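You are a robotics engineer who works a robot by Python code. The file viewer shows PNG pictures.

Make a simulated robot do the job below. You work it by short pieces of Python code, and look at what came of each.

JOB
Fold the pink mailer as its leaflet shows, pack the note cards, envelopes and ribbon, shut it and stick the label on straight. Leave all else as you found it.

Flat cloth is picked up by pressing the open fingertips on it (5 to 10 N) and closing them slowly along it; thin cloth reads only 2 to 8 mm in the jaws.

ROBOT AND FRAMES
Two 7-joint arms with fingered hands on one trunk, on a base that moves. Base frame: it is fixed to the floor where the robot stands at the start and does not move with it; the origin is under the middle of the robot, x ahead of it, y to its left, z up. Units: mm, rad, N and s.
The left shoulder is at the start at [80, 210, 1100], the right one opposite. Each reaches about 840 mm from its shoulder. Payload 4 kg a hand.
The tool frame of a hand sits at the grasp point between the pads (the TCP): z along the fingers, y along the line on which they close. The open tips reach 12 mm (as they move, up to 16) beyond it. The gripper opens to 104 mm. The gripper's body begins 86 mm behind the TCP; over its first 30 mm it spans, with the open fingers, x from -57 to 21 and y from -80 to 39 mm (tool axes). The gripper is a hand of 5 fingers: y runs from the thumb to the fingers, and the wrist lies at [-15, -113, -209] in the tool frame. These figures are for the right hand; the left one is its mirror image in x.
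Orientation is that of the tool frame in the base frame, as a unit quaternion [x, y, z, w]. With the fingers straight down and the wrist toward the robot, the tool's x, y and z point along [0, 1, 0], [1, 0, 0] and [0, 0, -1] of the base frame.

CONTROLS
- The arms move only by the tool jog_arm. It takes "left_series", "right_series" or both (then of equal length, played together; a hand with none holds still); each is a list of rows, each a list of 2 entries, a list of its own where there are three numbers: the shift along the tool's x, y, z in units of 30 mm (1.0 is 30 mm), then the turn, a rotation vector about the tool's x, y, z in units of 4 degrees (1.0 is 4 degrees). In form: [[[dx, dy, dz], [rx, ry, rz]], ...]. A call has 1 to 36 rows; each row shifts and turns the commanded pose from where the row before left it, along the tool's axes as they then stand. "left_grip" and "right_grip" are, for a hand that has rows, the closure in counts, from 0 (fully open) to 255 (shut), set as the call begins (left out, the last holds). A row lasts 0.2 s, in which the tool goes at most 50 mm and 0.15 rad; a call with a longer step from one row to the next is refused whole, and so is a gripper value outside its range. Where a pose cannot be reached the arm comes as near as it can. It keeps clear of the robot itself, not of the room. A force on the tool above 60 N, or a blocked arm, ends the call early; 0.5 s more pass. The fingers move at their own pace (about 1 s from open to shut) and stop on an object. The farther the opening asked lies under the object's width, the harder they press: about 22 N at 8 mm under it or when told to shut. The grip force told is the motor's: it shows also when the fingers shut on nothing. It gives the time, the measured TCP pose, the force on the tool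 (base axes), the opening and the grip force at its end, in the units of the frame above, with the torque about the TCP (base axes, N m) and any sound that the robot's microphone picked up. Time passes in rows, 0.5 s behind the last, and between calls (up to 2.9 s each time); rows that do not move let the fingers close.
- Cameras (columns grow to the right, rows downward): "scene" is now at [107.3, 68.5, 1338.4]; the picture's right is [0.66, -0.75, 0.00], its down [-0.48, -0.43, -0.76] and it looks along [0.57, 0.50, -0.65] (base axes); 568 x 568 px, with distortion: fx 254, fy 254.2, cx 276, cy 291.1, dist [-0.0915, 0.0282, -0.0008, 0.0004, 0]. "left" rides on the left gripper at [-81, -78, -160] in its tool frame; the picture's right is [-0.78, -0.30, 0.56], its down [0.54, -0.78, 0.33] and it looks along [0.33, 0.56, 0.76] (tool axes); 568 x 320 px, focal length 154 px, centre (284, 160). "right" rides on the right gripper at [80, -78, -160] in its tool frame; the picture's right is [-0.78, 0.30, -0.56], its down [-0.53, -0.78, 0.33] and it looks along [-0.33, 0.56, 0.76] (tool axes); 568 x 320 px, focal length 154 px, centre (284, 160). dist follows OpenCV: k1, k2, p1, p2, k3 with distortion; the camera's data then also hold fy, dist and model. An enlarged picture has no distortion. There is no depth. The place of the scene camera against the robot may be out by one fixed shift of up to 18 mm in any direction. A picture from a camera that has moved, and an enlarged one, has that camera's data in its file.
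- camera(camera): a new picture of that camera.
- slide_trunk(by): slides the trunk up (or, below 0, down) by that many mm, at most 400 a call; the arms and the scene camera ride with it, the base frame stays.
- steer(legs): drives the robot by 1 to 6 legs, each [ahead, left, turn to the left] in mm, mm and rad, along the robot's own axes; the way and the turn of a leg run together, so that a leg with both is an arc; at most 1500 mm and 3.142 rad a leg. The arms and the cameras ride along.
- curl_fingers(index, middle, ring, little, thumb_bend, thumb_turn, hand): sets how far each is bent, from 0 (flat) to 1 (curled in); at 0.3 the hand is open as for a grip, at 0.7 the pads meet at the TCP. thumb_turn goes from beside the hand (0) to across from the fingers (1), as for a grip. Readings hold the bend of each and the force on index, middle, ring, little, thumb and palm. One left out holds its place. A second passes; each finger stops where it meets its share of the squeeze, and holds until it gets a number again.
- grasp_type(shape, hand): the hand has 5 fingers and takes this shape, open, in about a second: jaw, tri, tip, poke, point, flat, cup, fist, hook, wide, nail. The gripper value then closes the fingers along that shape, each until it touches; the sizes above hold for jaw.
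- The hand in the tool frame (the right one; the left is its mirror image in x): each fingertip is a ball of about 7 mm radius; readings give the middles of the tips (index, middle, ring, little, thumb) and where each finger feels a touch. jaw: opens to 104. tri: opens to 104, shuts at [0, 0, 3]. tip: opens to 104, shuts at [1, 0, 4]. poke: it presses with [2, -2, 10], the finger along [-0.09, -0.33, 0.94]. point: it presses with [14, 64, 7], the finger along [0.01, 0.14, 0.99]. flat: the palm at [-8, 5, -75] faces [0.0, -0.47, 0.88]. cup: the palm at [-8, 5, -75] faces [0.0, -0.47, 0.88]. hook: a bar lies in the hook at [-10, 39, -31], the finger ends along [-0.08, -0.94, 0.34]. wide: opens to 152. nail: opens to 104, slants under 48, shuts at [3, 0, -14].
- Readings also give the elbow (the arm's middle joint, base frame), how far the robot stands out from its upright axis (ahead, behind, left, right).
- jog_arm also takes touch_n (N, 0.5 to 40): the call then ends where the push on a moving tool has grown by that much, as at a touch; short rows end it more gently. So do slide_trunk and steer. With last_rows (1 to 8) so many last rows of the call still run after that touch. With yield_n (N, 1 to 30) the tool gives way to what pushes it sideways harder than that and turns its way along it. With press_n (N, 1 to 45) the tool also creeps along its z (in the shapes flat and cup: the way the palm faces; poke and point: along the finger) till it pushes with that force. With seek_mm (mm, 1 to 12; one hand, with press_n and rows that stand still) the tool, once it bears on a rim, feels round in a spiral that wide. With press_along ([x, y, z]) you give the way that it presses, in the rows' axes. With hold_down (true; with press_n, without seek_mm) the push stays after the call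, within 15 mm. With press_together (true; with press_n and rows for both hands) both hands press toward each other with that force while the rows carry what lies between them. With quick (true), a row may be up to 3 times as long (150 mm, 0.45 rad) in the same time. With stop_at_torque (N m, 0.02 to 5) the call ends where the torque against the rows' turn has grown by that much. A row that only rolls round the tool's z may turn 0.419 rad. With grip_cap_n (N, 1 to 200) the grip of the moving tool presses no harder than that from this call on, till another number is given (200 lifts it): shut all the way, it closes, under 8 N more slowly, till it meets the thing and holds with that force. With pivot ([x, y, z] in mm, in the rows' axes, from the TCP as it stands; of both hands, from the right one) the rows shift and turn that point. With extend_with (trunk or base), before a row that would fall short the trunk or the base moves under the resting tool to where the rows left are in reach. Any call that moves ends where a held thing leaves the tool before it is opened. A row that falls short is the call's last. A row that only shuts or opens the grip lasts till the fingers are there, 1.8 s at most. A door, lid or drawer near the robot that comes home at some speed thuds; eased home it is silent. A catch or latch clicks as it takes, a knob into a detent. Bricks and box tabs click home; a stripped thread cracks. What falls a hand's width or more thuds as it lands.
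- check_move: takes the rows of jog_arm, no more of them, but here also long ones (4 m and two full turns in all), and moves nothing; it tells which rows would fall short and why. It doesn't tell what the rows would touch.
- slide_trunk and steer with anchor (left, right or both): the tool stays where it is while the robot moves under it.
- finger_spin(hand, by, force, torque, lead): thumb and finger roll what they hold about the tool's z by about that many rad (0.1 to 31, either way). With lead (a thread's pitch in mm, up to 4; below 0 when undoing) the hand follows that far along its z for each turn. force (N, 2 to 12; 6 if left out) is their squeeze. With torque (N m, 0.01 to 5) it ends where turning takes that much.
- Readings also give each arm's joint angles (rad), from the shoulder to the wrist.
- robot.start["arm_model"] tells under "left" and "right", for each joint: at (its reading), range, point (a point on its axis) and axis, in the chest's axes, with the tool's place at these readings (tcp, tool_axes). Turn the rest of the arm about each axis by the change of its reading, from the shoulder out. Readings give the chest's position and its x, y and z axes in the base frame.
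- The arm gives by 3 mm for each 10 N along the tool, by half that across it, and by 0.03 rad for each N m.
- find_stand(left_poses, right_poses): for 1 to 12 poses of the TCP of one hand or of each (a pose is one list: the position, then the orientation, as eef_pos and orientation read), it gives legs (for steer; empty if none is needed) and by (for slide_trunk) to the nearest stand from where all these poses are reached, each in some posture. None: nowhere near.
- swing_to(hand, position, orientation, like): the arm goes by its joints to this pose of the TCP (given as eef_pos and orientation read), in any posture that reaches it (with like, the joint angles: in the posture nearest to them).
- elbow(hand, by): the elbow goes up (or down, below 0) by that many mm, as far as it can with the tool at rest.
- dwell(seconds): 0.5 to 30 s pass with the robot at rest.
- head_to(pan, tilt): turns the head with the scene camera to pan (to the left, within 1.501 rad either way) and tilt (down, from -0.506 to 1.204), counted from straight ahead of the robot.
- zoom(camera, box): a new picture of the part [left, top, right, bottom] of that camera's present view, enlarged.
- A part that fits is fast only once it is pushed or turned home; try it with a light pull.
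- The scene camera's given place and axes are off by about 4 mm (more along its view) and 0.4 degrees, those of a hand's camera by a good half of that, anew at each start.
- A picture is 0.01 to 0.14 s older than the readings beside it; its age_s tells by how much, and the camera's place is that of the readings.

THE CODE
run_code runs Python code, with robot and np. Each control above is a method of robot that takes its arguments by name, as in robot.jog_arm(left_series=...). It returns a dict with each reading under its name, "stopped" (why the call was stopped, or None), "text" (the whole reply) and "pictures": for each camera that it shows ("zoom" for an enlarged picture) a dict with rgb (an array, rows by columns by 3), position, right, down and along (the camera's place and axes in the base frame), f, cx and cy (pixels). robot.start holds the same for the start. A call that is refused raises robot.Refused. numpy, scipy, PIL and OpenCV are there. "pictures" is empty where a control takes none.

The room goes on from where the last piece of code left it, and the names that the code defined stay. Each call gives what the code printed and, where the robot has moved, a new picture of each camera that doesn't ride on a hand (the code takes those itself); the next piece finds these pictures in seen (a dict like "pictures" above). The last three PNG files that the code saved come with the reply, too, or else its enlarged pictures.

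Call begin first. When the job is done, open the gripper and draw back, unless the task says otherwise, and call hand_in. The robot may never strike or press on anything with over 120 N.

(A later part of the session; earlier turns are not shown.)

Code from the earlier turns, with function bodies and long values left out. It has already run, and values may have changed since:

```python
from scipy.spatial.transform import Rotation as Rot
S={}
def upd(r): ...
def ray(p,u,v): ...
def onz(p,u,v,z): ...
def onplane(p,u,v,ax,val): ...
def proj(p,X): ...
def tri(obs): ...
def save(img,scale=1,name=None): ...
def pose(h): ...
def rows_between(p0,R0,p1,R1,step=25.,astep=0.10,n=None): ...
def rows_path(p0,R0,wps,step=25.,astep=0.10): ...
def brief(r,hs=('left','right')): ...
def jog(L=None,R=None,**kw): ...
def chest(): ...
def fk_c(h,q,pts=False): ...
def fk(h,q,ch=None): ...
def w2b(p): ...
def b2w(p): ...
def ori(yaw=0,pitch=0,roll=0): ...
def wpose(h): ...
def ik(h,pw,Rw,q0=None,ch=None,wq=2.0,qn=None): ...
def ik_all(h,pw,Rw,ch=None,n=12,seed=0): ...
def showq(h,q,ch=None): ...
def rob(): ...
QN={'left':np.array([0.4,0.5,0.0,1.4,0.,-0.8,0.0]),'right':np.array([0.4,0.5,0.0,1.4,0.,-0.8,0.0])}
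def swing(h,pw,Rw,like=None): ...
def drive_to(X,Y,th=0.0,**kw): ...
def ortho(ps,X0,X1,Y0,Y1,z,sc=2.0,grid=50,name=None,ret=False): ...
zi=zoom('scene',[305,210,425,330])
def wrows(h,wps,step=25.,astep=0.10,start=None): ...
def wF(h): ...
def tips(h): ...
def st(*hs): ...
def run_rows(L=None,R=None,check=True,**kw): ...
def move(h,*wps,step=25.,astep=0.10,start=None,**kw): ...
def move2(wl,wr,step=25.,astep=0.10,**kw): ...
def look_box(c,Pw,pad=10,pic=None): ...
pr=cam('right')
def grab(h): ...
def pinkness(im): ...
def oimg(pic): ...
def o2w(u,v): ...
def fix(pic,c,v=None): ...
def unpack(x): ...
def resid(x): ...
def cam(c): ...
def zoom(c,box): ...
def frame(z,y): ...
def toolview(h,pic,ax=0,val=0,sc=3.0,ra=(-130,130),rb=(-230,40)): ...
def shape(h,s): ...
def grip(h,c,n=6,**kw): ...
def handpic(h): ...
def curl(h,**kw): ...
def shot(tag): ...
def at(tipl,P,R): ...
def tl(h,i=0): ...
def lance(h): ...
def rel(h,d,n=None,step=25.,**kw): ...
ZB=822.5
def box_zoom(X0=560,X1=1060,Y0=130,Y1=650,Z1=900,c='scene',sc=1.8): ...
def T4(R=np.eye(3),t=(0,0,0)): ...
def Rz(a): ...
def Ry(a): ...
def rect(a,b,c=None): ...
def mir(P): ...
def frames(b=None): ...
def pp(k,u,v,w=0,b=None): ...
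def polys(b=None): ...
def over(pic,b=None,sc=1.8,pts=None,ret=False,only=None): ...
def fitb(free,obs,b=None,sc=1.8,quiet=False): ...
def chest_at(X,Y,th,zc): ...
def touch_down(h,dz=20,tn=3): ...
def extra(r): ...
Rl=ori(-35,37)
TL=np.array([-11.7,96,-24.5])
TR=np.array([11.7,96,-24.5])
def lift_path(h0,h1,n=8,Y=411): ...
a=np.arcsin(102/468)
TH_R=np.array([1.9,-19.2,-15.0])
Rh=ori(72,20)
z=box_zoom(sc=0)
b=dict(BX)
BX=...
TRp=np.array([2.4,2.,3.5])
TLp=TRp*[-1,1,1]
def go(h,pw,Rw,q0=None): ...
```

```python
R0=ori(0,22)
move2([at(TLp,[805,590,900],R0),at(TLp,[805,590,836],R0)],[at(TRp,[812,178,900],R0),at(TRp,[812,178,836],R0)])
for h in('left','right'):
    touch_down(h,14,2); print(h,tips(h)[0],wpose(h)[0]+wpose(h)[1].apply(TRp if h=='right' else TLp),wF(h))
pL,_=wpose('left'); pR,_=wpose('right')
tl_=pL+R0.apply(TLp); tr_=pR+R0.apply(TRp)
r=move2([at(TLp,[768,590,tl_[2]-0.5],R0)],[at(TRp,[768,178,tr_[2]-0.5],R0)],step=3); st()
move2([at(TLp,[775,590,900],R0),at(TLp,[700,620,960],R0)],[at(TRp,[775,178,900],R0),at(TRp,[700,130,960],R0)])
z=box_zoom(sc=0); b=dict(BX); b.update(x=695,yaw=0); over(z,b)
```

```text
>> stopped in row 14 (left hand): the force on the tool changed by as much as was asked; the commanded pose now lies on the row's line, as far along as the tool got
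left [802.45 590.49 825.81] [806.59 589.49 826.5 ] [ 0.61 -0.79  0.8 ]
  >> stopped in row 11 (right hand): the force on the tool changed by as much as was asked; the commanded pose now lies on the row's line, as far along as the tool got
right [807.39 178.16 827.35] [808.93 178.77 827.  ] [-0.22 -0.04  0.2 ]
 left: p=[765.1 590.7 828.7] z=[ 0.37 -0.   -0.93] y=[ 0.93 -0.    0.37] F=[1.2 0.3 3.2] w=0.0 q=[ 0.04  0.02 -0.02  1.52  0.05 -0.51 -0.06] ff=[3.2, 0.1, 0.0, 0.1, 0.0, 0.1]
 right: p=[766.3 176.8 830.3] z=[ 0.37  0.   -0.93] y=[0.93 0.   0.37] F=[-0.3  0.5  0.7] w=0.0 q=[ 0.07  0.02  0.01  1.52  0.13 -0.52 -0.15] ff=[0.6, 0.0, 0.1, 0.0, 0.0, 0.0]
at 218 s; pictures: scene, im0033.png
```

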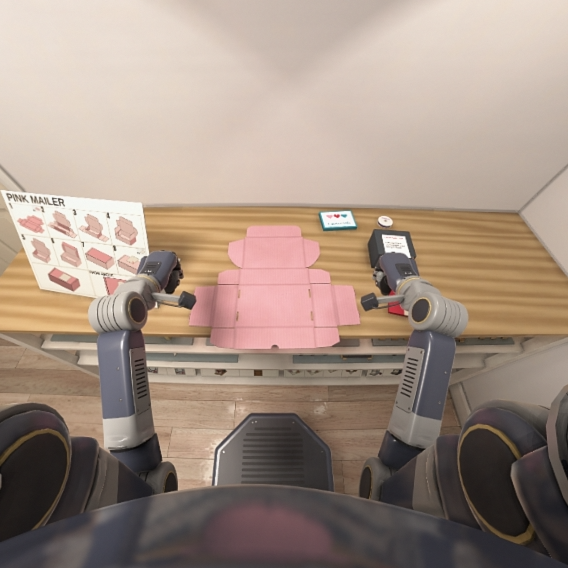

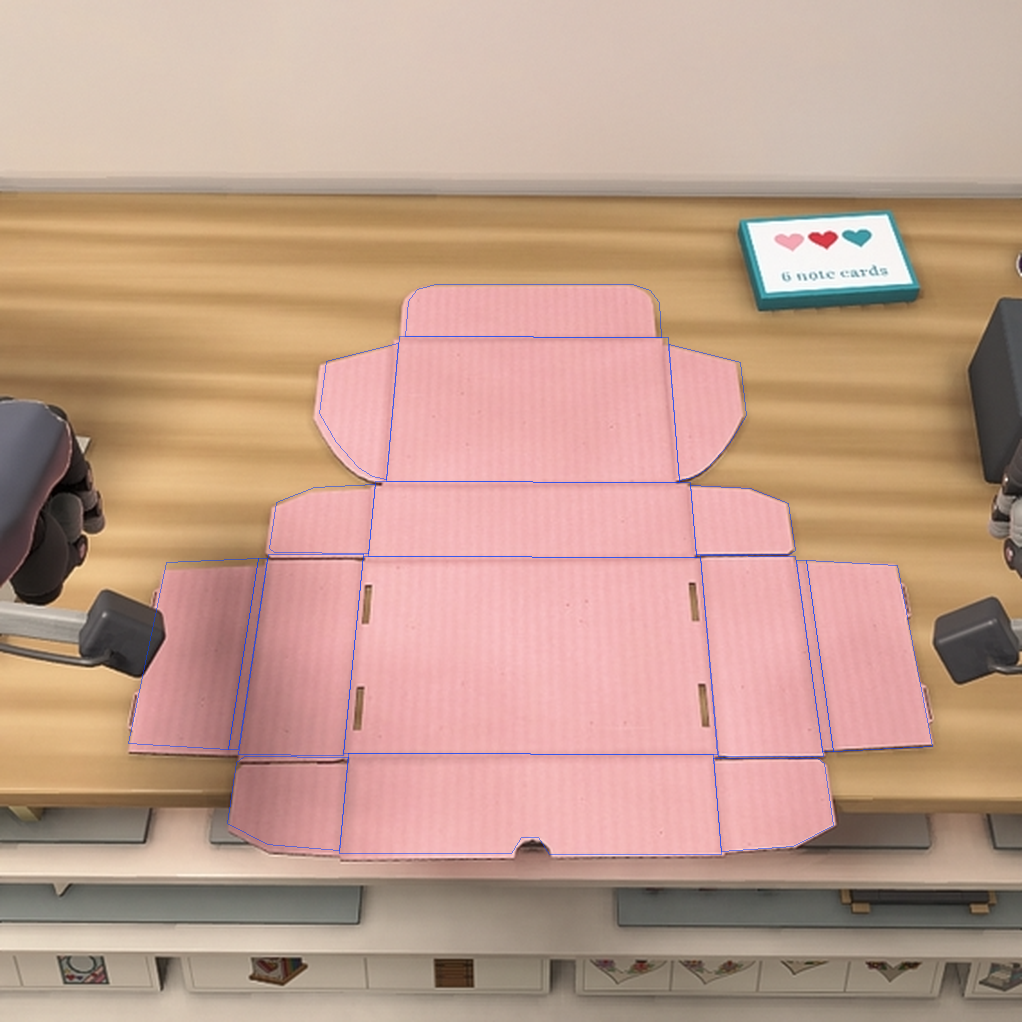

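```python
BX=fitb(['x','y','yaw'],[(z,'front',63,110.5,722,855),(z,'front',63,-110.5,341,859),(z,'iR',61,66.5,897,564),(z,'iR',61,-66.5,933,745),(z,'iL',61,-66.5,166,566),(z,'iL',61,66.5,128,751)],b)
def hold(h,P,R,N=12,T_=None,zs=None):
    T_=(TRp if h=='right' else TLp) if T_ is None else T_
    zs=ZB if zs is None else zs
    move(h,at(T_,[P[0],P[1],zs+13],R)); touch_down(h,14,2)
    for i in range(5):
        f=S[h+'_finger forces'][0]
        if f>N-1.5: break
        rel(h,[0,0,-min(4,(N-f)/1.8)],n=3,check=False)
    print('hold',h,tips(h)[0].round(1),S[h+'_finger forces'],wF(h).round(1))
RLh=ori(-60,18)
move('left',at(TLp,[712,378,930],RLh)); hold('left',[712,378],RLh,12)
move('right',([560,170,960],ori(15,30))); lance('right')
Rf=ori(15,36)
move('right',at(TR,[520,330,880],Rf),at(TR,[525,335,806],Rf))
def arcpt(k,ang,u,v,off=-9.5,b=None):
    b=dict(b or BX); b[k]=ang; return pp(k,u,v,off,b)
move('right',at(TR,arcpt('front',-5,46,30),Rf),step=10); print(tips('right')[0])
def sweep(h,k,a0,a1,u,v,Rfun,T_,da=3,off=-9.5,b=None,**kw):
    n=max(1,int(np.ceil(abs(a1-a0)/da)))
    r=move(h,*[at(T_,arcpt(k,a,u,v,off,b),Rfun(a)),][:0],*[at(T_,arcpt(k,a,u,v,off,b),Rfun(a)) for a in np.linspace(a0,a1,n+1)[1:]],step=12,**kw)
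    print(k,a1,'tip',tips(h)[0].round(1),'ff',S['left_finger forces'],S['right_finger forces'],'F',wF(h).round(1)); return r
Rff=lambda a: ori(15,36-max(a,0)*0.13)
for a0,a1 in((-5,8),(8,16),(16,30),(30,45)): sweep('right','front',a0,a1,46,30,Rff,TR)
z=box_zoom(520,800,170,600,900,sc=0); b=dict(BX); b['front']=45; over(z,b)
```

```text
{'x': 693.4, 'y': 383.3, 'yaw': 0.5} res [1.4 1.3 0.6 0.5 1.5 1.3]
  >> stopped in row 8 (left hand): the force on the tool changed by as much as was asked; the commanded pose now lies on the row's line, as far along as the tool got
hold left [711.1 380.6 827.7] [10.9, 0.1, 0.1, 0.0, 0.0, 0.0] [-1.9  0.8 10.5]
[576.03 352.75 810.44]
front 8 tip [574.1 352.5 821.7] ff [10.9, 0.0, 0.1, 0.1, 0.0, 0.1] [3.3, 0.0, 0.1, 0.1, 0.0, 0.0] F [-0.4 -0.4 -3.1]
front 16 tip [574.9 350.5 824. ] ff [11.6, 0.0, 0.0, 0.1, 0.0, 0.0] [3.4, 0.0, 0.1, 0.0, 0.1, 0.0] F [-1.8  1.4 -3.5]
front 30 tip [576.7 353.5 832.9] ff [13.8, 0.1, 0.0, 0.0, 0.0, 0.0] [4.3, 0.0, 0.0, 0.0, 0.0, 0.0] F [-1.2  1.6 -4.4]
front 45 tip [578.1 348.4 832.6] ff [14.1, 0.1, 0.0, 0.0, 0.1, 0.1] [5.2, 0.1, 0.0, 0.0, 0.0, 0.0] F [-2.7  1.2 -5.5]
at 245 s; pictures: scene, im0034.png
```

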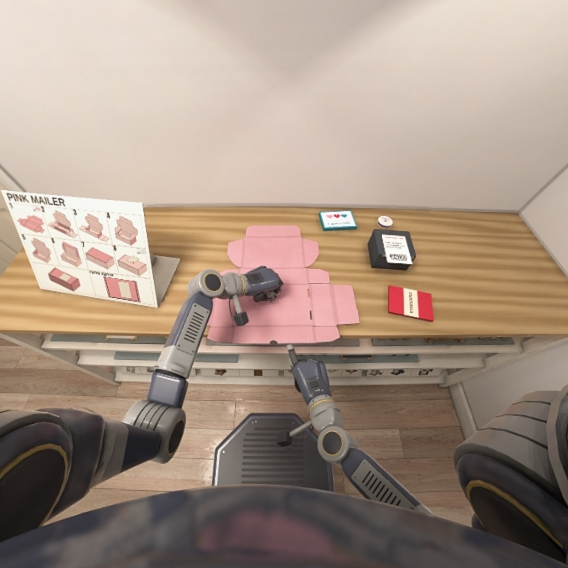

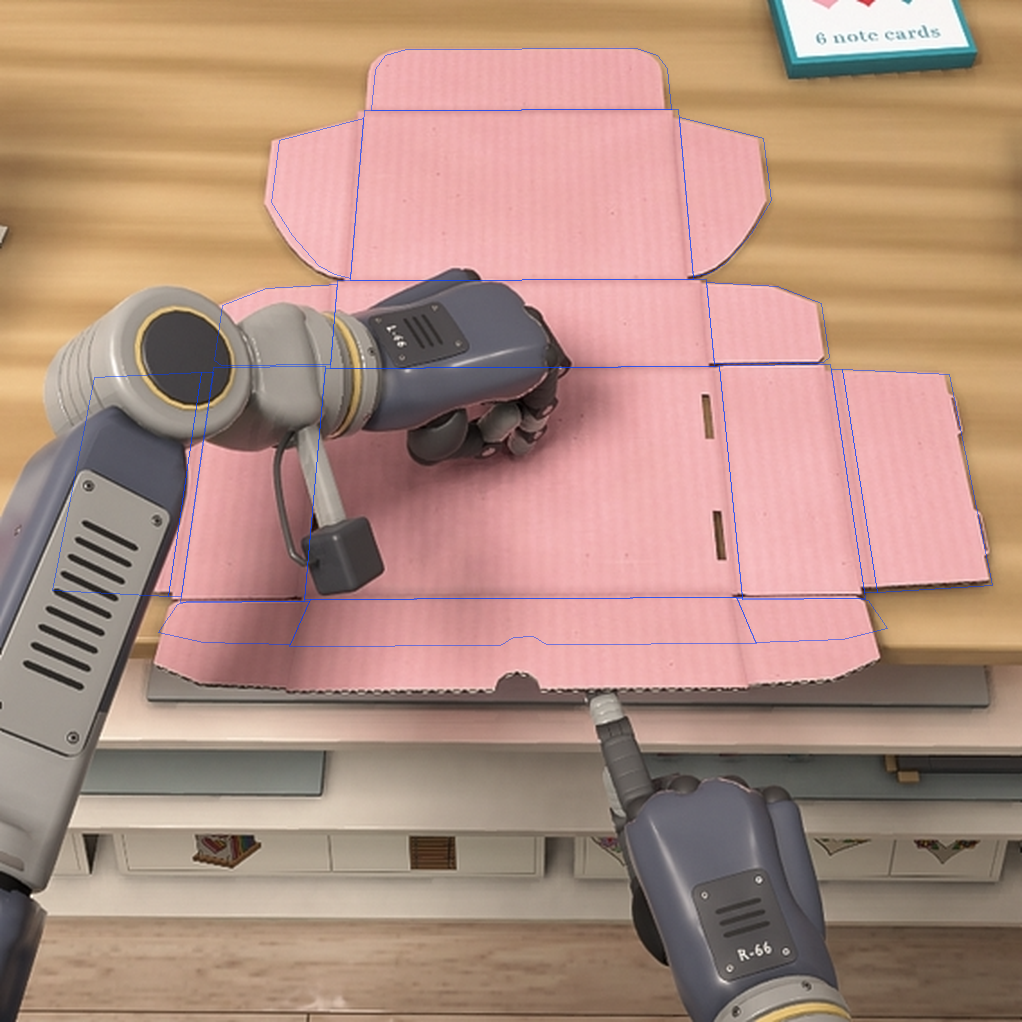

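```python
print(S['right_bend'],tl('right'))
Rff=lambda a: ori(15,36)
for a0,a1 in((45,55),(55,68)): sweep('right','front',a0,a1,48,30,Rff,TR); print(S['right_bend'],tl('right'))
z=box_zoom(520,800,170,600,900,sc=0); b=dict(BX); b['front']=55; over(z,b)
pl=cam('left'); over(pl,b,2)
```

```text
[0.09, 1.0, 1.0, 1.0, 1.0, 0.93] [  8.8  84.9 -12.6]
front 55 tip [587.8 348.7 846.7] ff [18.4, 0.0, 0.1, 0.0, 0.0, 0.1] [6.6, 0.0, 0.1, 0.0, 0.0, 0.0] F [-3.1  1.6 -6.1]
[0.06, 1.0, 1.0, 1.0, 1.0, 0.93] [  6.8  91.1 -19.1]
front 68 tip [591.4 346.7 854.5] ff [18.3, 0.1, 0.0, 0.1, 0.0, 0.1] [8.2, 0.0, 0.0, 0.0, 0.0, 0.0] F [-5.9  0.2 -6.3]
[0.08, 1.0, 1.0, 1.0, 1.0, 0.93] [  7.9  88.4 -16.7]
at 248 s; pictures: scene, im0035.png, im0036.png
```

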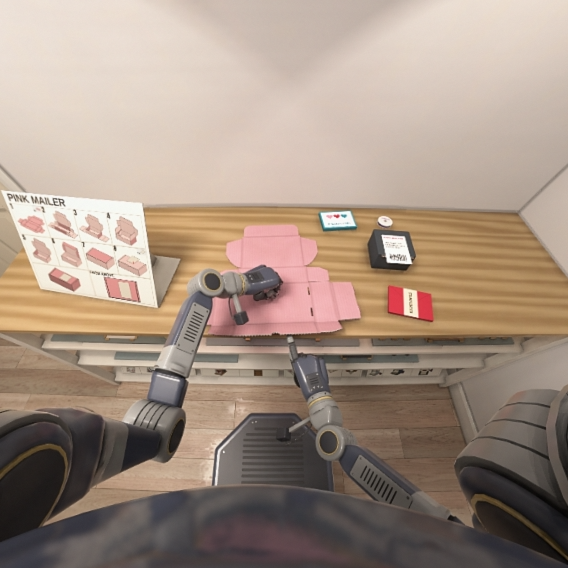

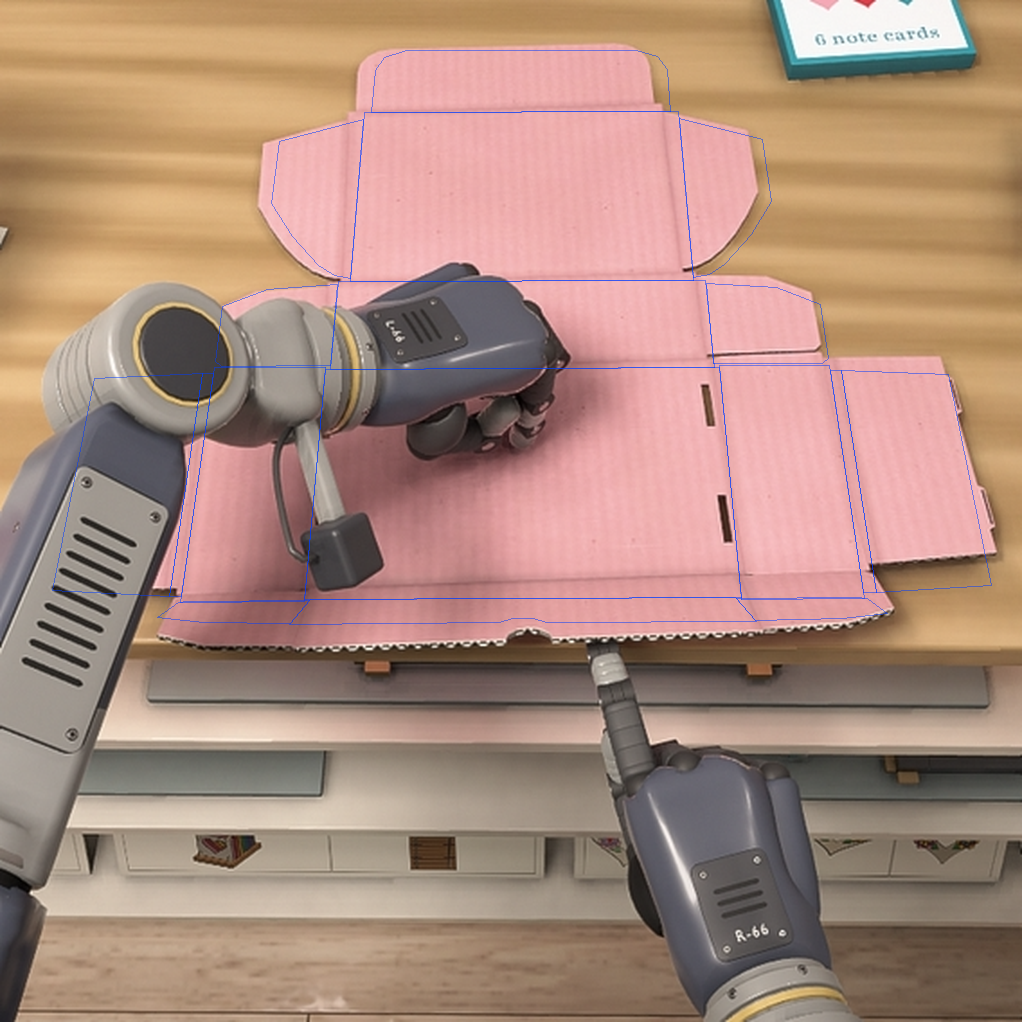

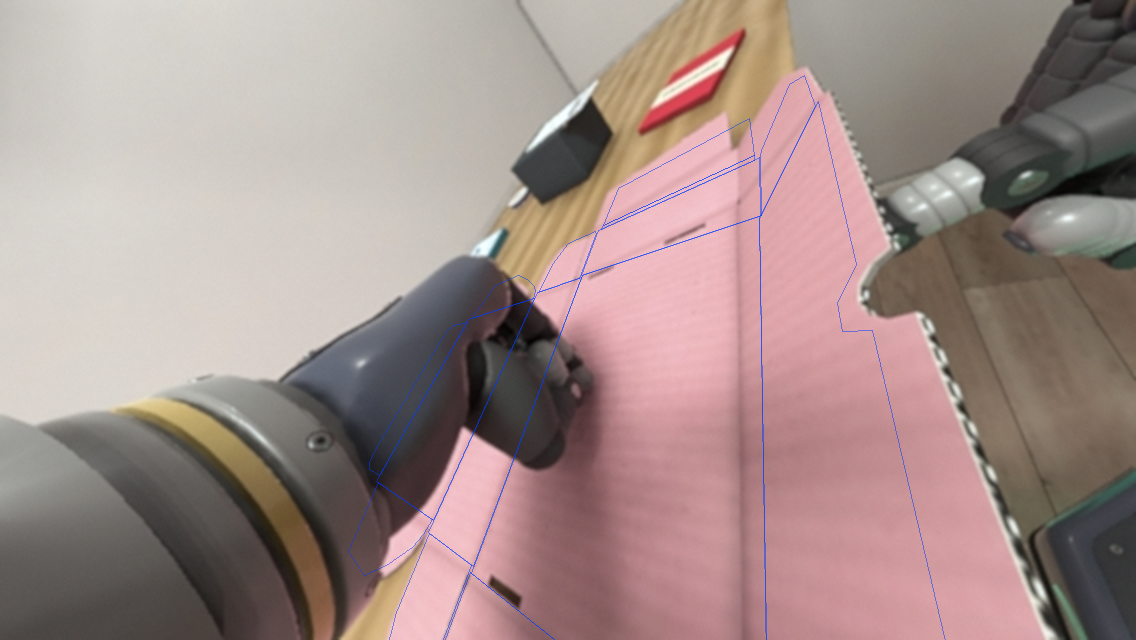

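```python
move('right',at(TR,[575,350,835],Rf),at(TR,[570,350,812],Rf),at(TR,[530,330,806],Rf),step=4); st()
upd(robot.dwell(seconds=1))
z=box_zoom(520,800,170,600,900,sc=0); b=dict(BX); b['front']=15; over(z,b)
pr=cam('right'); over(pr,b,2)
```

```text
left: p=[713.9 382.1 832.6] z=[ 0.16 -0.28 -0.95] y=[ 0.47 -0.82  0.32] F=[-2.8  1.4 12. ] w=0.0 q=[-0.08  0.24 -0.12  1.33  0.86 -1.   -1.11] ff=[11.7, 0.0, 0.0, 0.0, 0.0, 0.0]
 right: p=[476.5 303.4 733.6] z=[ 0.57  0.15 -0.81] y=[0.78 0.2  0.59] F=[-0.8  0.2  0.4] w=45.5 q=[-0.69 -0.63 -0.21  1.36  0.93  0.81 -0.68] ff=[0.1, 0.1, 0.0, 0.0, 0.0, 0.0]
at 256 s; pictures: scene, im0037.png, im0038.png
```

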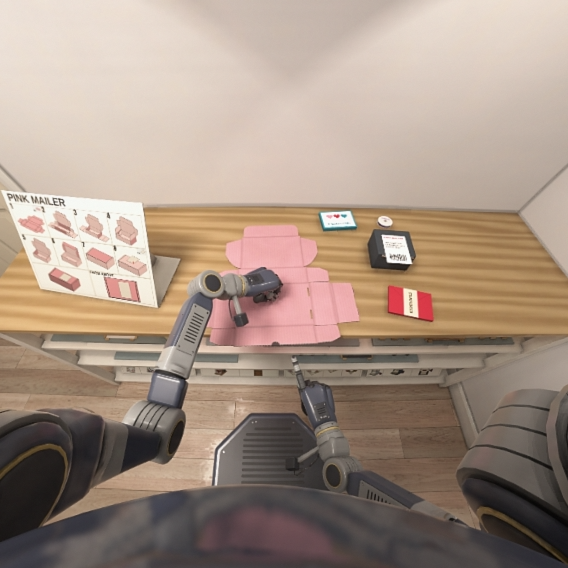

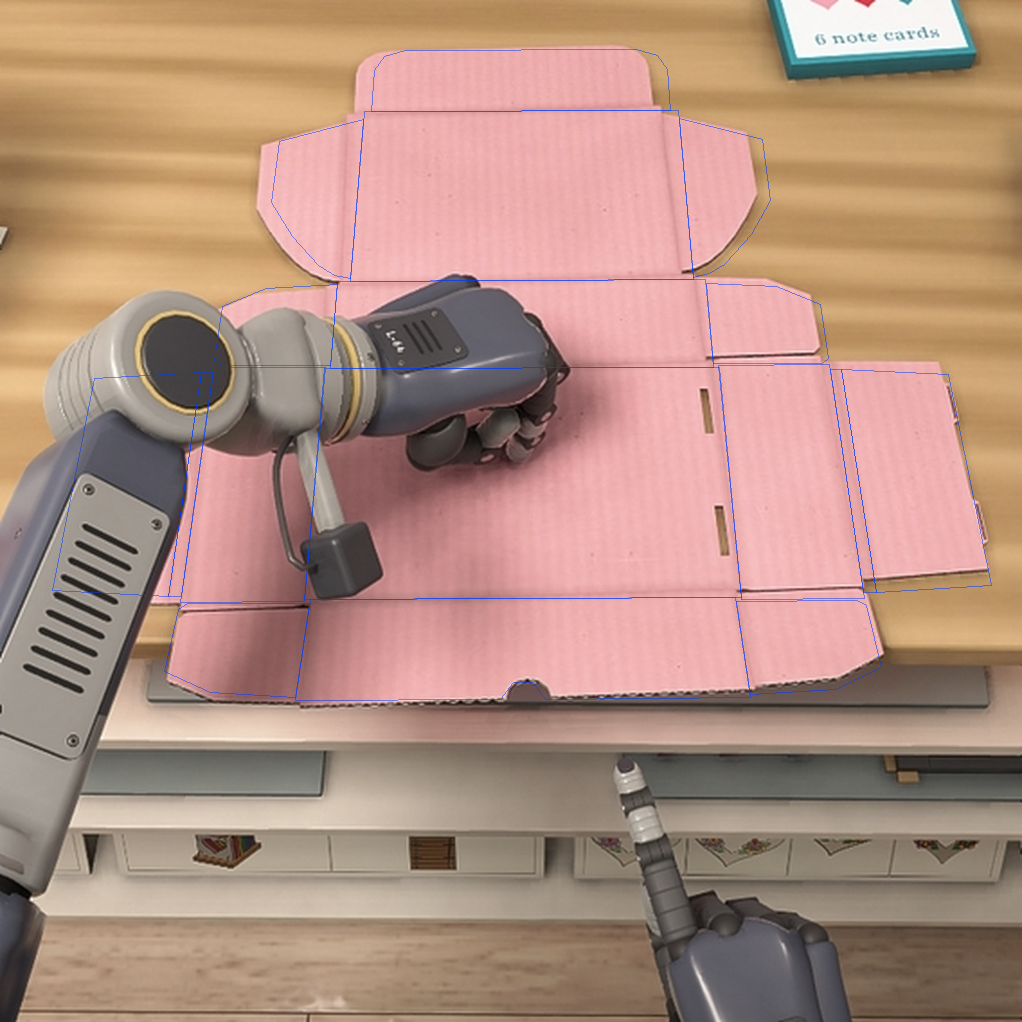

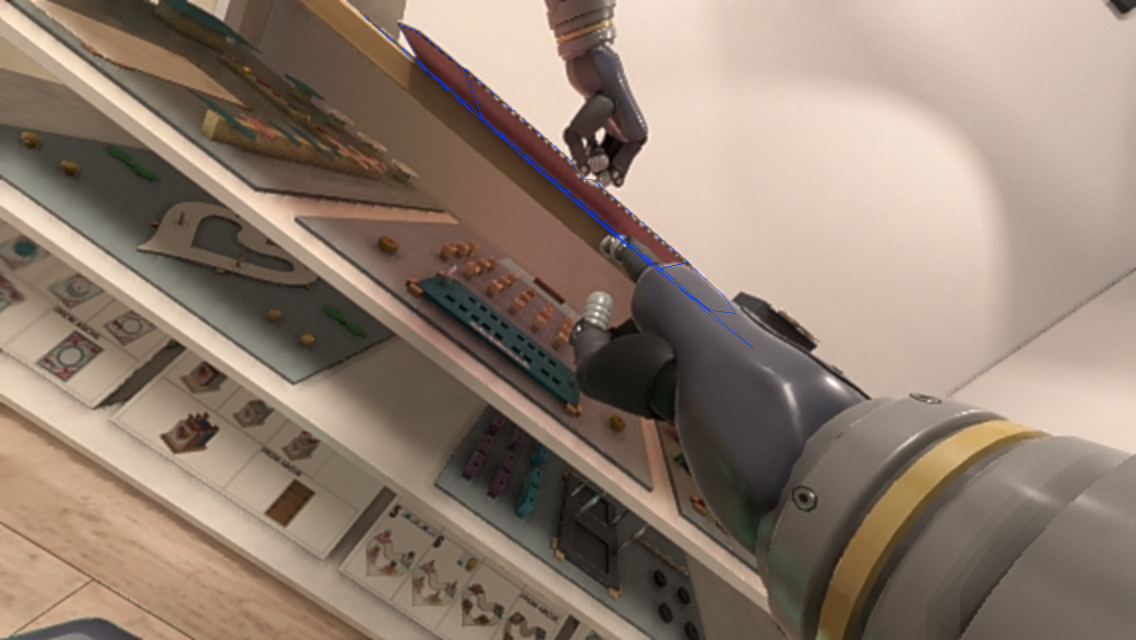

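```python
BX['front']=16
BX=fitb(['x','y','yaw','front'],[(z,'front',63,110.5,749,690),(z,'front',63,-110.5,301,706),(z,'iR',61,66.5,938,362),(z,'iR',61,-66.5,988,569),(z,'dR',53,114,746,128),(z,'dL',53,-114,261,146),(z,'lid',140,-103,660,106)])
rel('left',[0,0,25],n=4)
RLh=ori(-72,18)
move('left',at(TLp,[684,372,850],RLh)); hold('left',[684,372],RLh,20)
Rff=lambda a: ori(10,np.interp(a,[0,55,90,125],[48,48,36,10]))
move('right',at(TR,[535,345,812],Rff(0)),at(TR,arcpt('front',8,51,25),Rff(0)),step=10)
for a0,a1 in((8,45),(45,65),(65,80),(80,95)): sweep('right','front',a0,a1,51,25,Rff,TR); print(S['right_bend'][0],tl('right'))
z=box_zoom(520,800,170,600,900,sc=0); b=dict(BX); b['front']=85; over(z,b)
pl=cam('left'); over(pl,b,2)
```

```text
{'x': 695.6, 'y': 386.1, 'yaw': 2.3, 'front': 12.2} res [2.8 1.9 1.7 1.1 3.8 1.6 1.1]
  >> stopped in row 7 (left hand): the force on the tool changed by as much as was asked; the commanded pose now lies on the row's line, as far along as the tool got
hold left [683.5 374.3 829.3] [22.7, 0.1, 0.1, 0.0, 0.1, 0.1] [-4.8  1.5 22.6]
front 45 tip [582.  355.6 847.9] ff [18.0, 0.0, 0.0, 0.0, 0.1, 0.0] [4.3, 0.0, 0.0, 0.0, 0.0, 0.0] F [-2.7 -1.2 -3. ]
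0.03 [ 10.9  94.3 -22.1]
front 65 tip [592.6 357.4 862. ] ff [17.6, 0.0, 0.0, 0.0, 0.0, 0.0] [5.4, 0.0, 0.1, 0.1, 0.1, 0.1] F [-2.7  0.2 -3.4]
0.03 [ 11.4  92.8 -22. ]
front 80 tip [608.2 356.4 865.7] ff [17.5, 0.0, 0.1, 0.0, 0.0, 0.0] [7.0, 0.1, 0.0, 0.0, 0.0, 0.0] F [-2.2 -0.1 -5.3]
0.01 [ 11.   94.9 -22.3]
front 95 tip [619.7 358.3 881.9] ff [17.4, 0.0, 0.1, 0.0, 0.0, 0.0] [3.5, 0.1, 0.0, 0.1, 0.0, 0.0] F [-3.9 -0.8 -1.2]
0.0 [ 13.4  99.  -26.7]
at 275 s; pictures: scene, im0039.png, im0040.png
```

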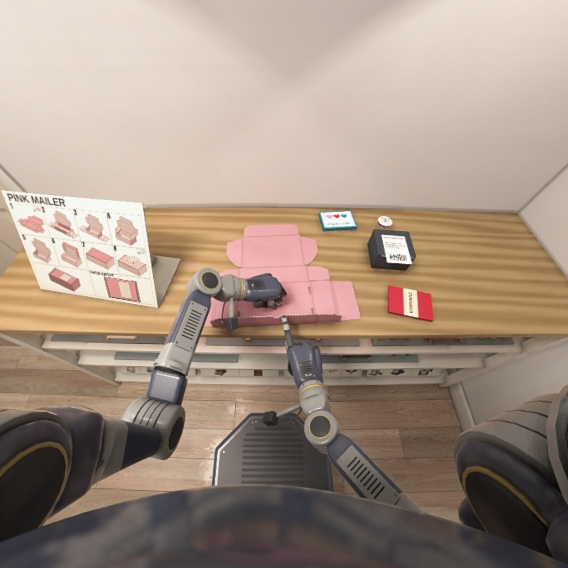

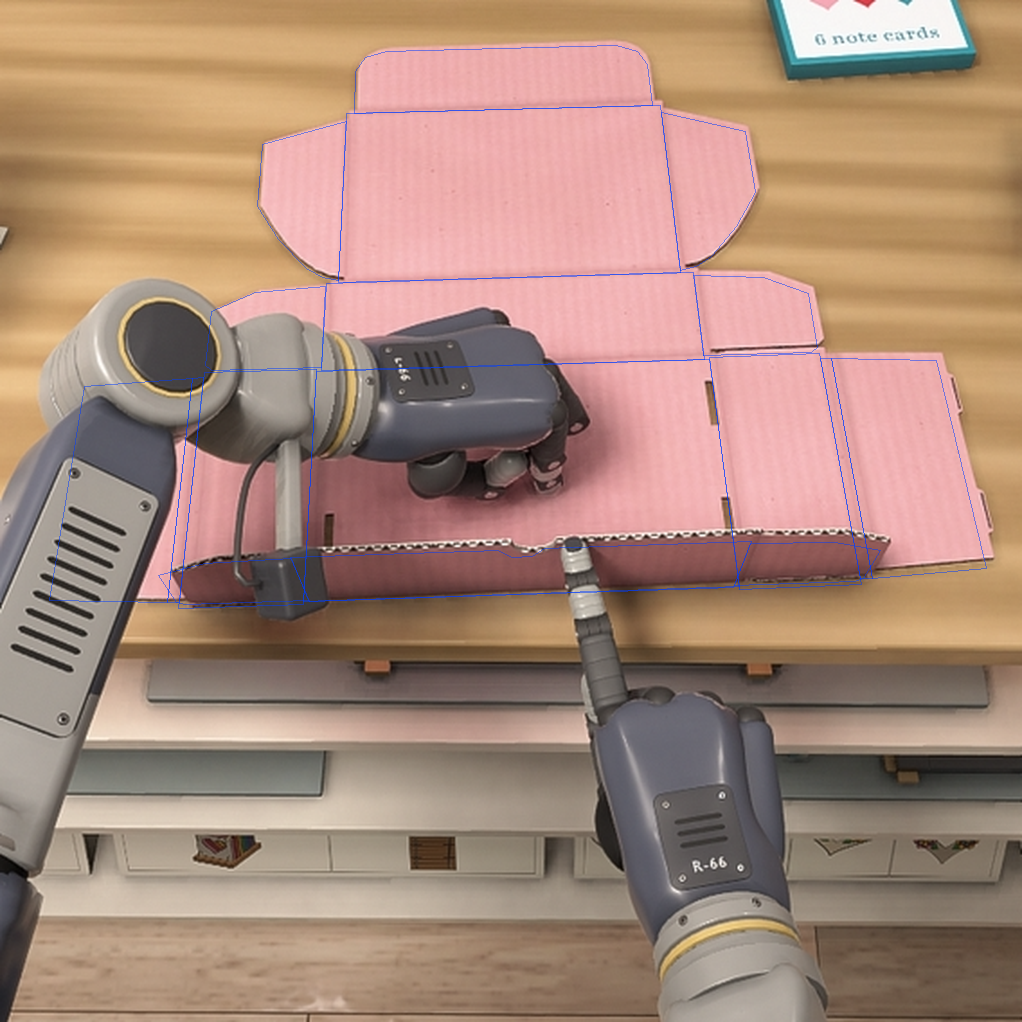

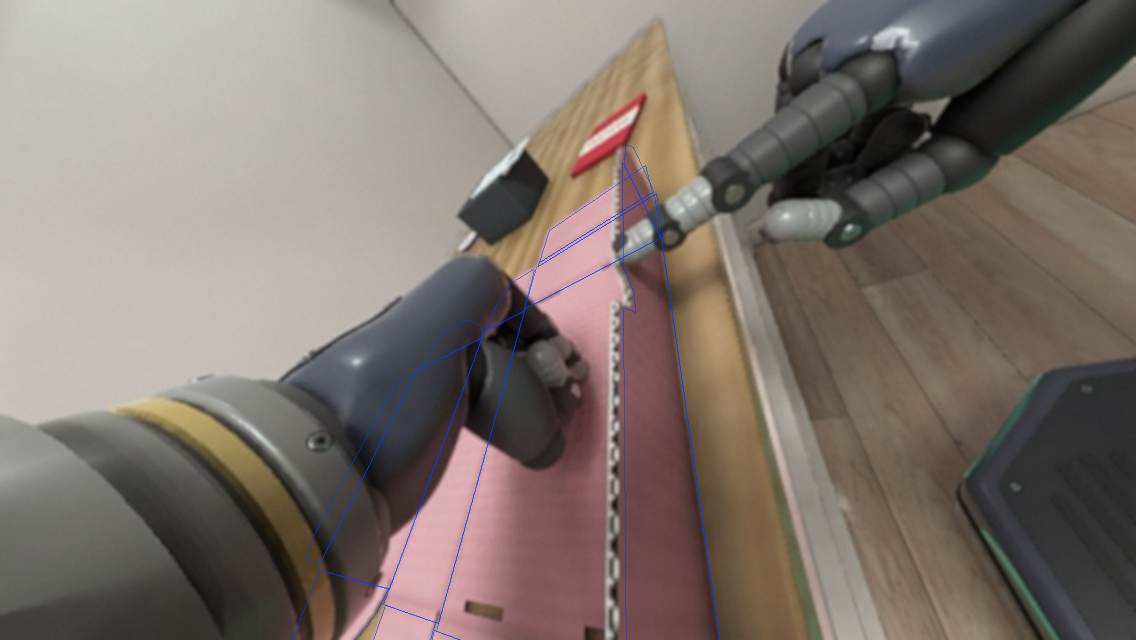

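```python
b=fitb(['x','y','yaw','front'],[(z,'fR',67,-45,889,539),(z,'fL',67,45,174,571),(z,'iR',61,66.5,943,354),(z,'iR',61,-66.5,994,557),(z,'dR',53,114,749,125),(z,'dL',53,-114,263,143),(z,'lid',140,-103,662,102)],b)
Rf=ori(10,36)
move('right',at(TR,[612,358,872],Rf),at(TR,[570,358,862],Rf),step=4); st('right')
z=box_zoom(520,800,170,600,900,sc=0); b['front']=60; over(z,b)
pl=cam('left'); over(pl,b,2)
```

```text
{'x': 698.6, 'y': 381.2, 'yaw': 3.1, 'front': 87.0} res [1.5 2.6 2.1 1.2 1.8 2.7 1.4]
 right: p=[508.7 336.2 785.5] z=[ 0.57  0.1  -0.81] y=[0.8  0.14 0.58] F=[0.3 0.3 0.2] w=45.2 q=[-0.44 -0.63 -0.34  1.58  1.09  0.67 -1.02] ff=[0.0, 0.0, 0.0, 0.1, 0.0, 0.0]
at 278 s; pictures: scene, im0041.png, im0042.png
```

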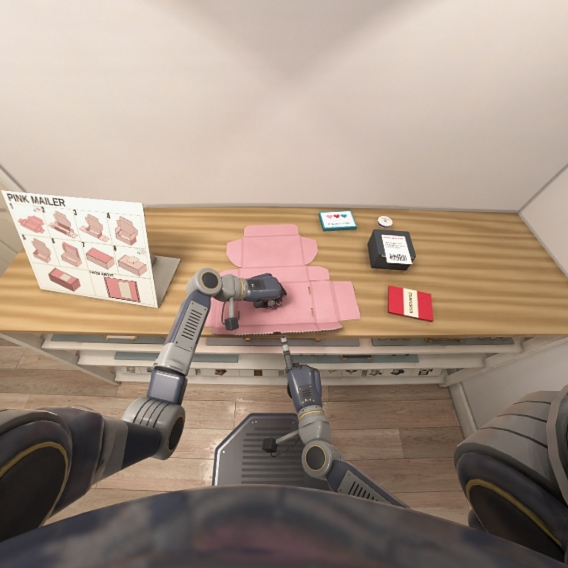

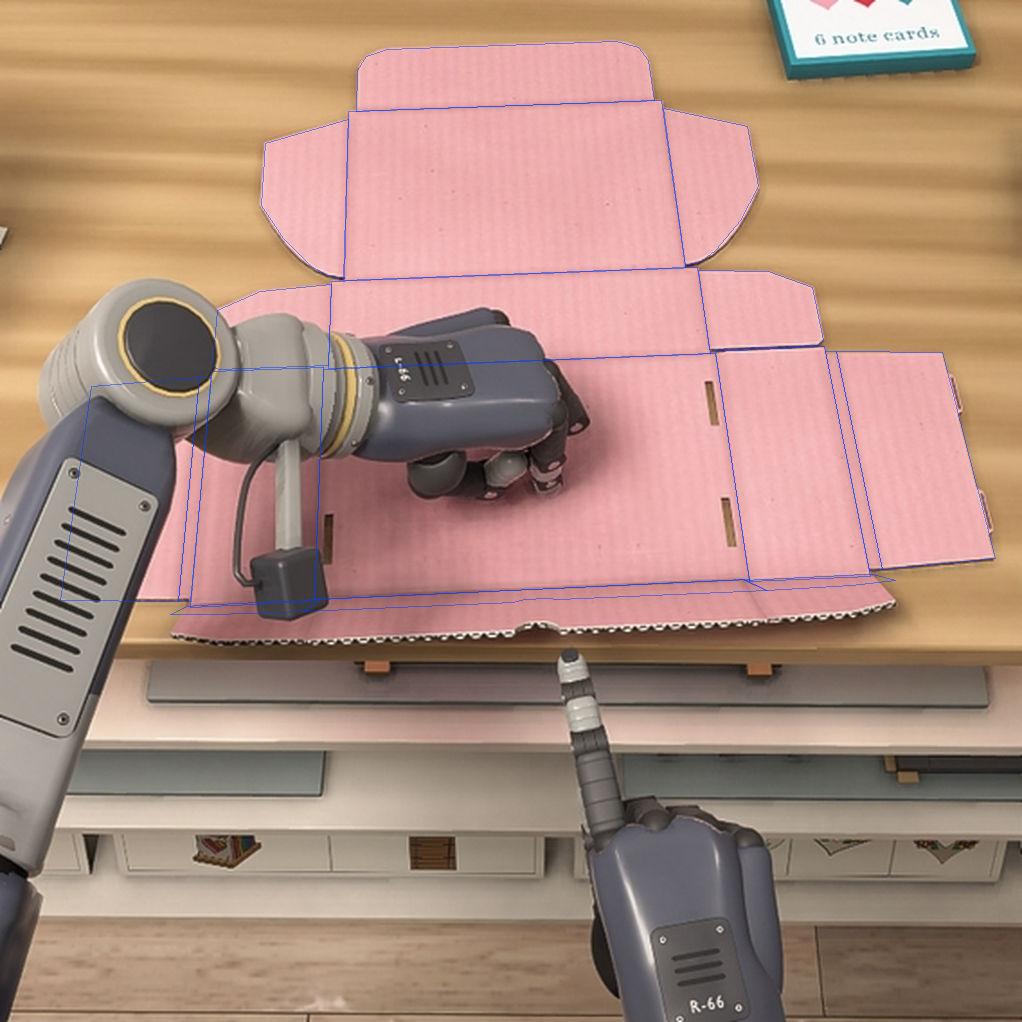

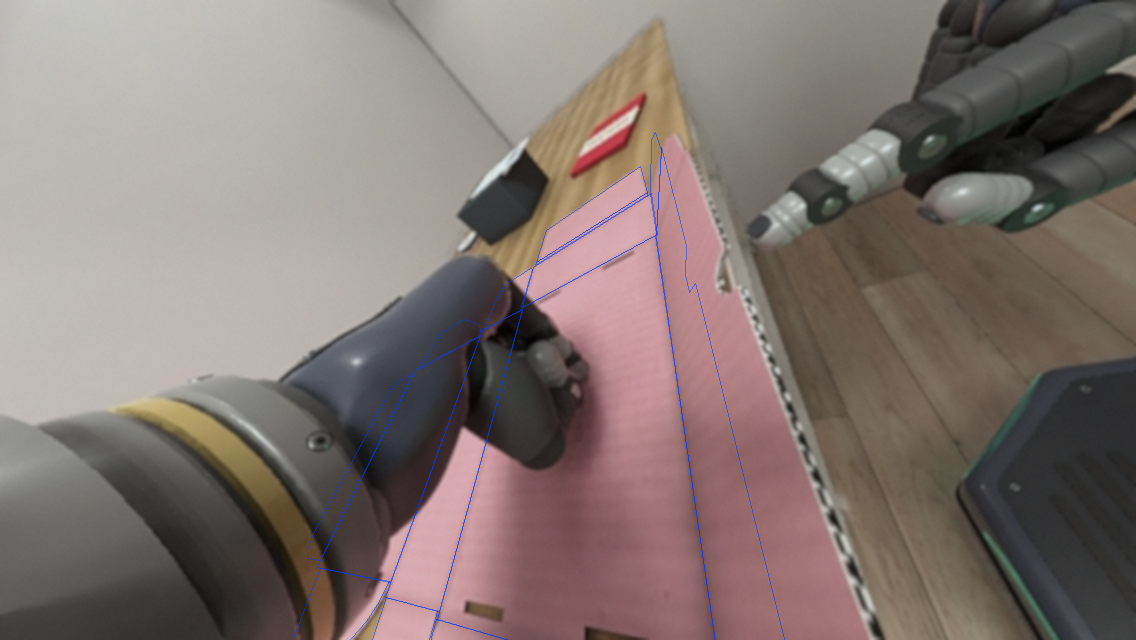

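```python
BX=fitb(['front'],[(z,'fR',67,-45,895,602),(z,'fL',67,45,172,634)],b)
upd(robot.dwell(seconds=15))
z=box_zoom(520,800,170,600,900,sc=0); over(z)
```

```text
{'front': 47.1} res [0.9 0.8]
at 293 s; pictures: scene, im0043.png
```

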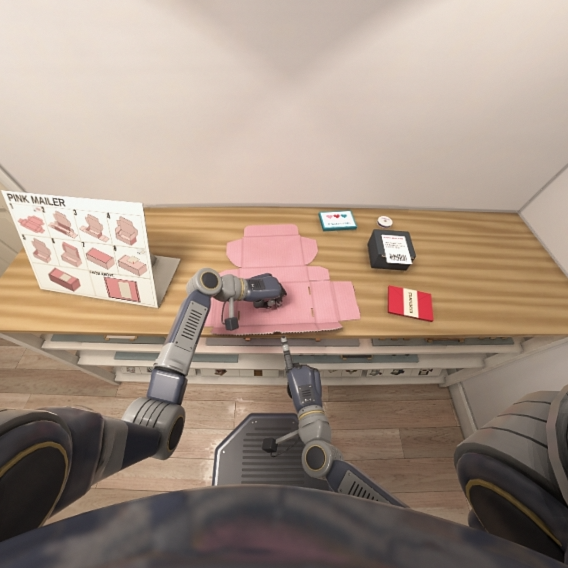

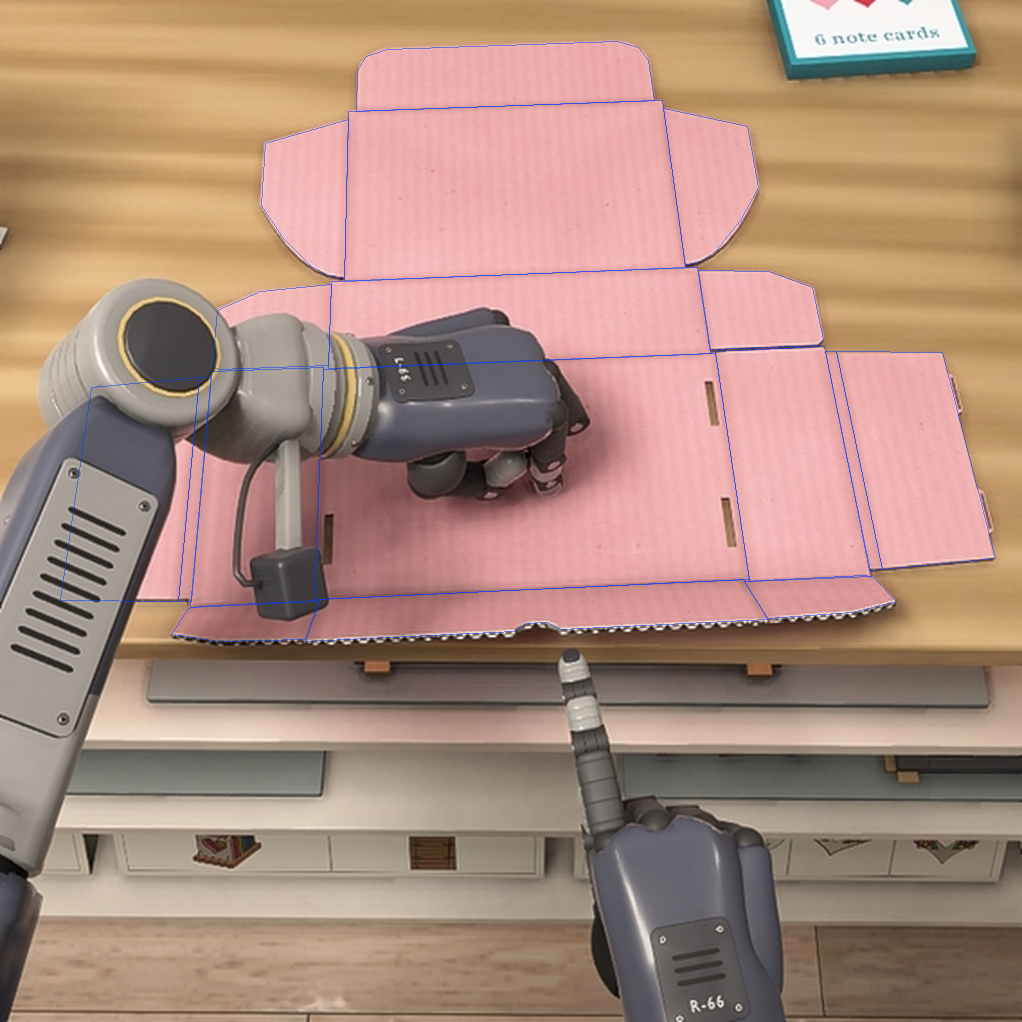

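```python
rel('left',[0,0,80],n=6)
move('left',at(TLp,[620,470,960],ori(-40,19)))
move('right',at(TR,[540,300,900],ori(10,30)),([600,150,1000],ori(20,20)))
shape('right','jaw'); 
def settle(h,n=3,**kw):
    for i in range(n):
        curl(h,**kw); b_=S[h+'_bend']; nm=['index','middle','ring','little','thumb_bend','thumb_turn']
        if all(abs(b_[nm.index(k)]-v)<0.04 for k,v in kw.items()): break
    print(h,S[h+'_bend'],S[h+'_fingertips'])
settle('right',index=0.36,middle=0.36,ring=0.36,little=0.33,thumb_bend=0,thumb_turn=0)
TF=np.array(S['right_fingertips'][1])
def Rscoop(rho,slope=0,yaw=0):
    r=np.radians(rho); R_=frame([0,1,0],[np.sin(r),0,-np.cos(r)])
    return Rot.from_euler('z',yaw,degrees=True)*Rot.from_euler('x',-slope,degrees=True)*R_
for X,Y,th,zc in((250,350,0.35,1270),(270,350,0.35,1230),(250,330,0.5,1250),(290,380,0.2,1250)):
    ch=chest_at(X,Y,th,zc); print('---',X,Y,th,zc)
    for h,T_,P_,R_ in(('left',TLp,[590,415,850],ori(-40,19)),('left',TLp,[690,380,830],ori(-40,19))):
        q,e,er=ik(h,*at(T_,P_,R_),QN[h],ch); print(round(e,1),end=' '); showq(h,q,ch)
    q=QN['right']
    for a,rho,sl in((145,110,25),(100,95,10),(60,60,0),(30,30,0),(10,10,0)):
        q,e,er=ik('right',*at(TF,arcpt('back',a,105,-100),Rscoop(rho,sl)),q,ch); print(a,round(e,1),end=' '); showq('right',q,ch)
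```

```text
right [0.36, 0.35, 0.36, 0.33, 0.1, 0.02] [[6.0, 50.6, 4.2], [-11.6, 51.9, 4.3], [-26.7, 52.2, 0.3], [-43.7, 54.0, -18.6], [108.1, -42.9, -88.0]]
--- 250 350 0.35 1270
0.0 left [-0.11 -0.23 -0.3   1.83  0.64 -0.87 -0.9 ] elbow [166. 558. 983.] wrist [ 465.  543. 1014.]
0.0 left [-0.09  0.15 -0.53  1.45  0.62 -0.72 -0.68] elbow [276. 590. 971.] wrist [564. 508. 994.]
145 0.0 right [ 0.76 -0.31  0.18  1.6   1.48 -1.51 -0.81] elbow [297. 225. 990.] wrist [541.  62. 927.]
100 0.0 right [ 0.72 -0.16  0.09  1.56  1.53 -1.37 -0.33] elbow [335. 204. 977.] wrist [603.  71. 947.]
60 0.0 right [ 0.66  0.11  0.03  1.46  1.25 -1.34  0.5 ] elbow [409. 175. 969.] wrist [692.  75. 988.]
30 0.0 right [ 0.63  0.42 -0.03  1.16  1.03 -1.48  1.01] elbow [495. 150. 987.] wrist [ 786.   77. 1008.]
10 0.0 right [ 0.6   0.64 -0.06  0.78  0.97 -1.54  1.19] elbow [ 555.  137. 1018.] wrist [849.  77. 994.]
--- 270 350 0.35 1230
0.0 left [-0.14 -0.28 -0.29  2.    0.57 -0.97 -0.81] elbow [172. 557. 948.] wrist [ 465.  543. 1014.]
0.0 left [-0.09  0.1  -0.52  1.63  0.54 -0.85 -0.59] elbow [281. 585. 930.] wrist [564. 508. 994.]
145 0.0 right [ 0.76 -0.39  0.21  1.77  1.5  -1.56 -0.71] elbow [297. 234. 960.] wrist [541.  62. 927.]
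100 0.0 right [ 0.72 -0.22  0.12  1.75  1.51 -1.41 -0.21] elbow [337. 212. 942.] wrist [603.  71. 947.]
60 0.0 right [ 0.66  0.06  0.05  1.64  1.23 -1.41  0.62] elbow [416. 179. 929.] wrist [692.  75. 988.]
30 0.0 right [ 0.62  0.37 -0.01  1.35  1.02 -1.57  1.12] elbow [503. 154. 943.] wrist [ 786.   77. 1008.]
10 0.0 right [ 0.6   0.57 -0.04  1.03  0.95 -1.66  1.32] elbow [556. 142. 966.] wrist [849.  77. 994.]
--- 250 330 0.5 1250
0.0 left [-0.08 -0.11 -0.41  1.8   0.67 -0.99 -0.89] elbow [170. 538. 954.] wrist [ 465.  543. 1014.]
0.0 left [-0.18  0.27 -0.57  1.4   0.7  -0.78 -0.68] elbow [275. 581. 957.] wrist [564. 508. 994.]
145 0.0 right [ 0.85 -0.39  0.26  1.7   1.52 -1.54 -0.77] elbow [299. 232. 979.] wrist [541.  62. 927.]
100 0.0 right [ 0.82 -0.23  0.17  1.68  1.54 -1.41 -0.28] elbow [338. 213. 962.] wrist [603.  71. 947.]
60 0.0 right [ 0.76  0.05  0.12  1.59  1.24 -1.4   0.55] elbow [415. 186. 949.] wrist [692.  75. 988.]
30 0.0 right [ 0.74  0.35  0.05  1.31  1.   -1.56  1.06] elbow [502. 163. 961.] wrist [ 786.   77. 1008.]
10 0.0 right [ 0.73  0.55  0.02  0.98  0.92 -1.64  1.26] elbow [557. 150. 984.] wrist [849.  77. 994.]
--- 290 380 0.2 1250
0.0 left [-0.29 -0.47 -0.19  2.04  0.48 -0.73 -0.7 ] elbow [174. 617. 991.] wrist [ 465.  543. 1014.]
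0.0 left [-0.09 -0.08 -0.44  1.71  0.42 -0.75 -0.56] elbow [282. 604. 953.] wrist [565. 508. 994.]
145 0.0 right [ 0.7  -0.33  0.17  1.68  1.46 -1.6  -0.76] elbow [309. 247. 972.] wrist [541.  62. 927.]
100 0.0 right [ 0.66 -0.18  0.07  1.65  1.51 -1.44 -0.27] elbow [343. 222. 958.] wrist [603.  71. 947.]
60 0.0 right [ 0.58  0.09  0.    1.55  1.25 -1.4   0.55] elbow [415. 186. 949.] wrist [692.  75. 988.]
30 0.0 right [ 0.53  0.39 -0.06  1.26  1.04 -1.54  1.06] elbow [499. 156. 965.] wrist [ 786.   77. 1008.]
10 0.0 right [ 0.5   0.6  -0.1   0.91  0.98 -1.61  1.25] elbow [555. 142. 991.] wrist [849.  77. 994.]
at 306 s; pictures: scene
```

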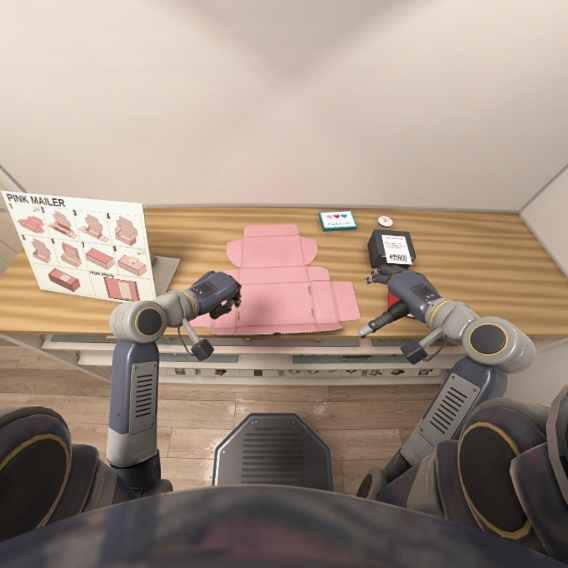

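```python
drive_to(260,345,0.38); upd(robot.slide_trunk(by=1250-S['chest position'][2])); upd(robot.head_to(pan=-0.38,tilt=1.05))
pA=cam('scene')
print('printer top',tri([(fix(zi,'scene'),466/1.8,270/1.8),(pA,*proj(pA,w2b([940,55,900]))[0])]))
P_,R_=at(TF,[860,200,960],Rscoop(20,0))
q,e,er=ik('right',P_,R_,np.array([0.62,0.37,-0.01,1.35,1.02,-1.57,1.12])); showq('right',q)
r=swing('right',P_,R_,q); st('right'); print(tips('right'))
z=look_box('scene',[[x,y,z_] for x in(560,1000) for y in(0,600) for z_ in(ZB,1000)],2); over(z)
```

```text
robot (array([268.25, 351.89]), 0.381) None
printer top (array([855.25, 307.65, 930.01]), [2.2, 2.2])
right [ 0.83  0.61  0.04  1.32  1.02 -1.96  1.32] elbow [559. 117. 991.] wrist [ 800.  -14. 1114.]
 right: p=[ 853.7  196.  1011.6] z=[0. 1. 0.] y=[ 0.34 -0.   -0.94] F=[-0.3  0.6  0.6] w=153.6 q=[ 0.85  0.61  0.02  1.32  1.04 -1.96  1.32] ff=[0.0, 0.0, 0.1, 0.0, 0.0, 0.0]
[[ 876.6   200.19  966.1 ]
 [ 860.5   200.35  958.86]
 [ 846.4   196.4   953.42]
 [ 830.97  177.56  945.9 ]
 [ 938.06  105.05 1091.43]]
at 313 s; pictures: scene, im0044.png
```

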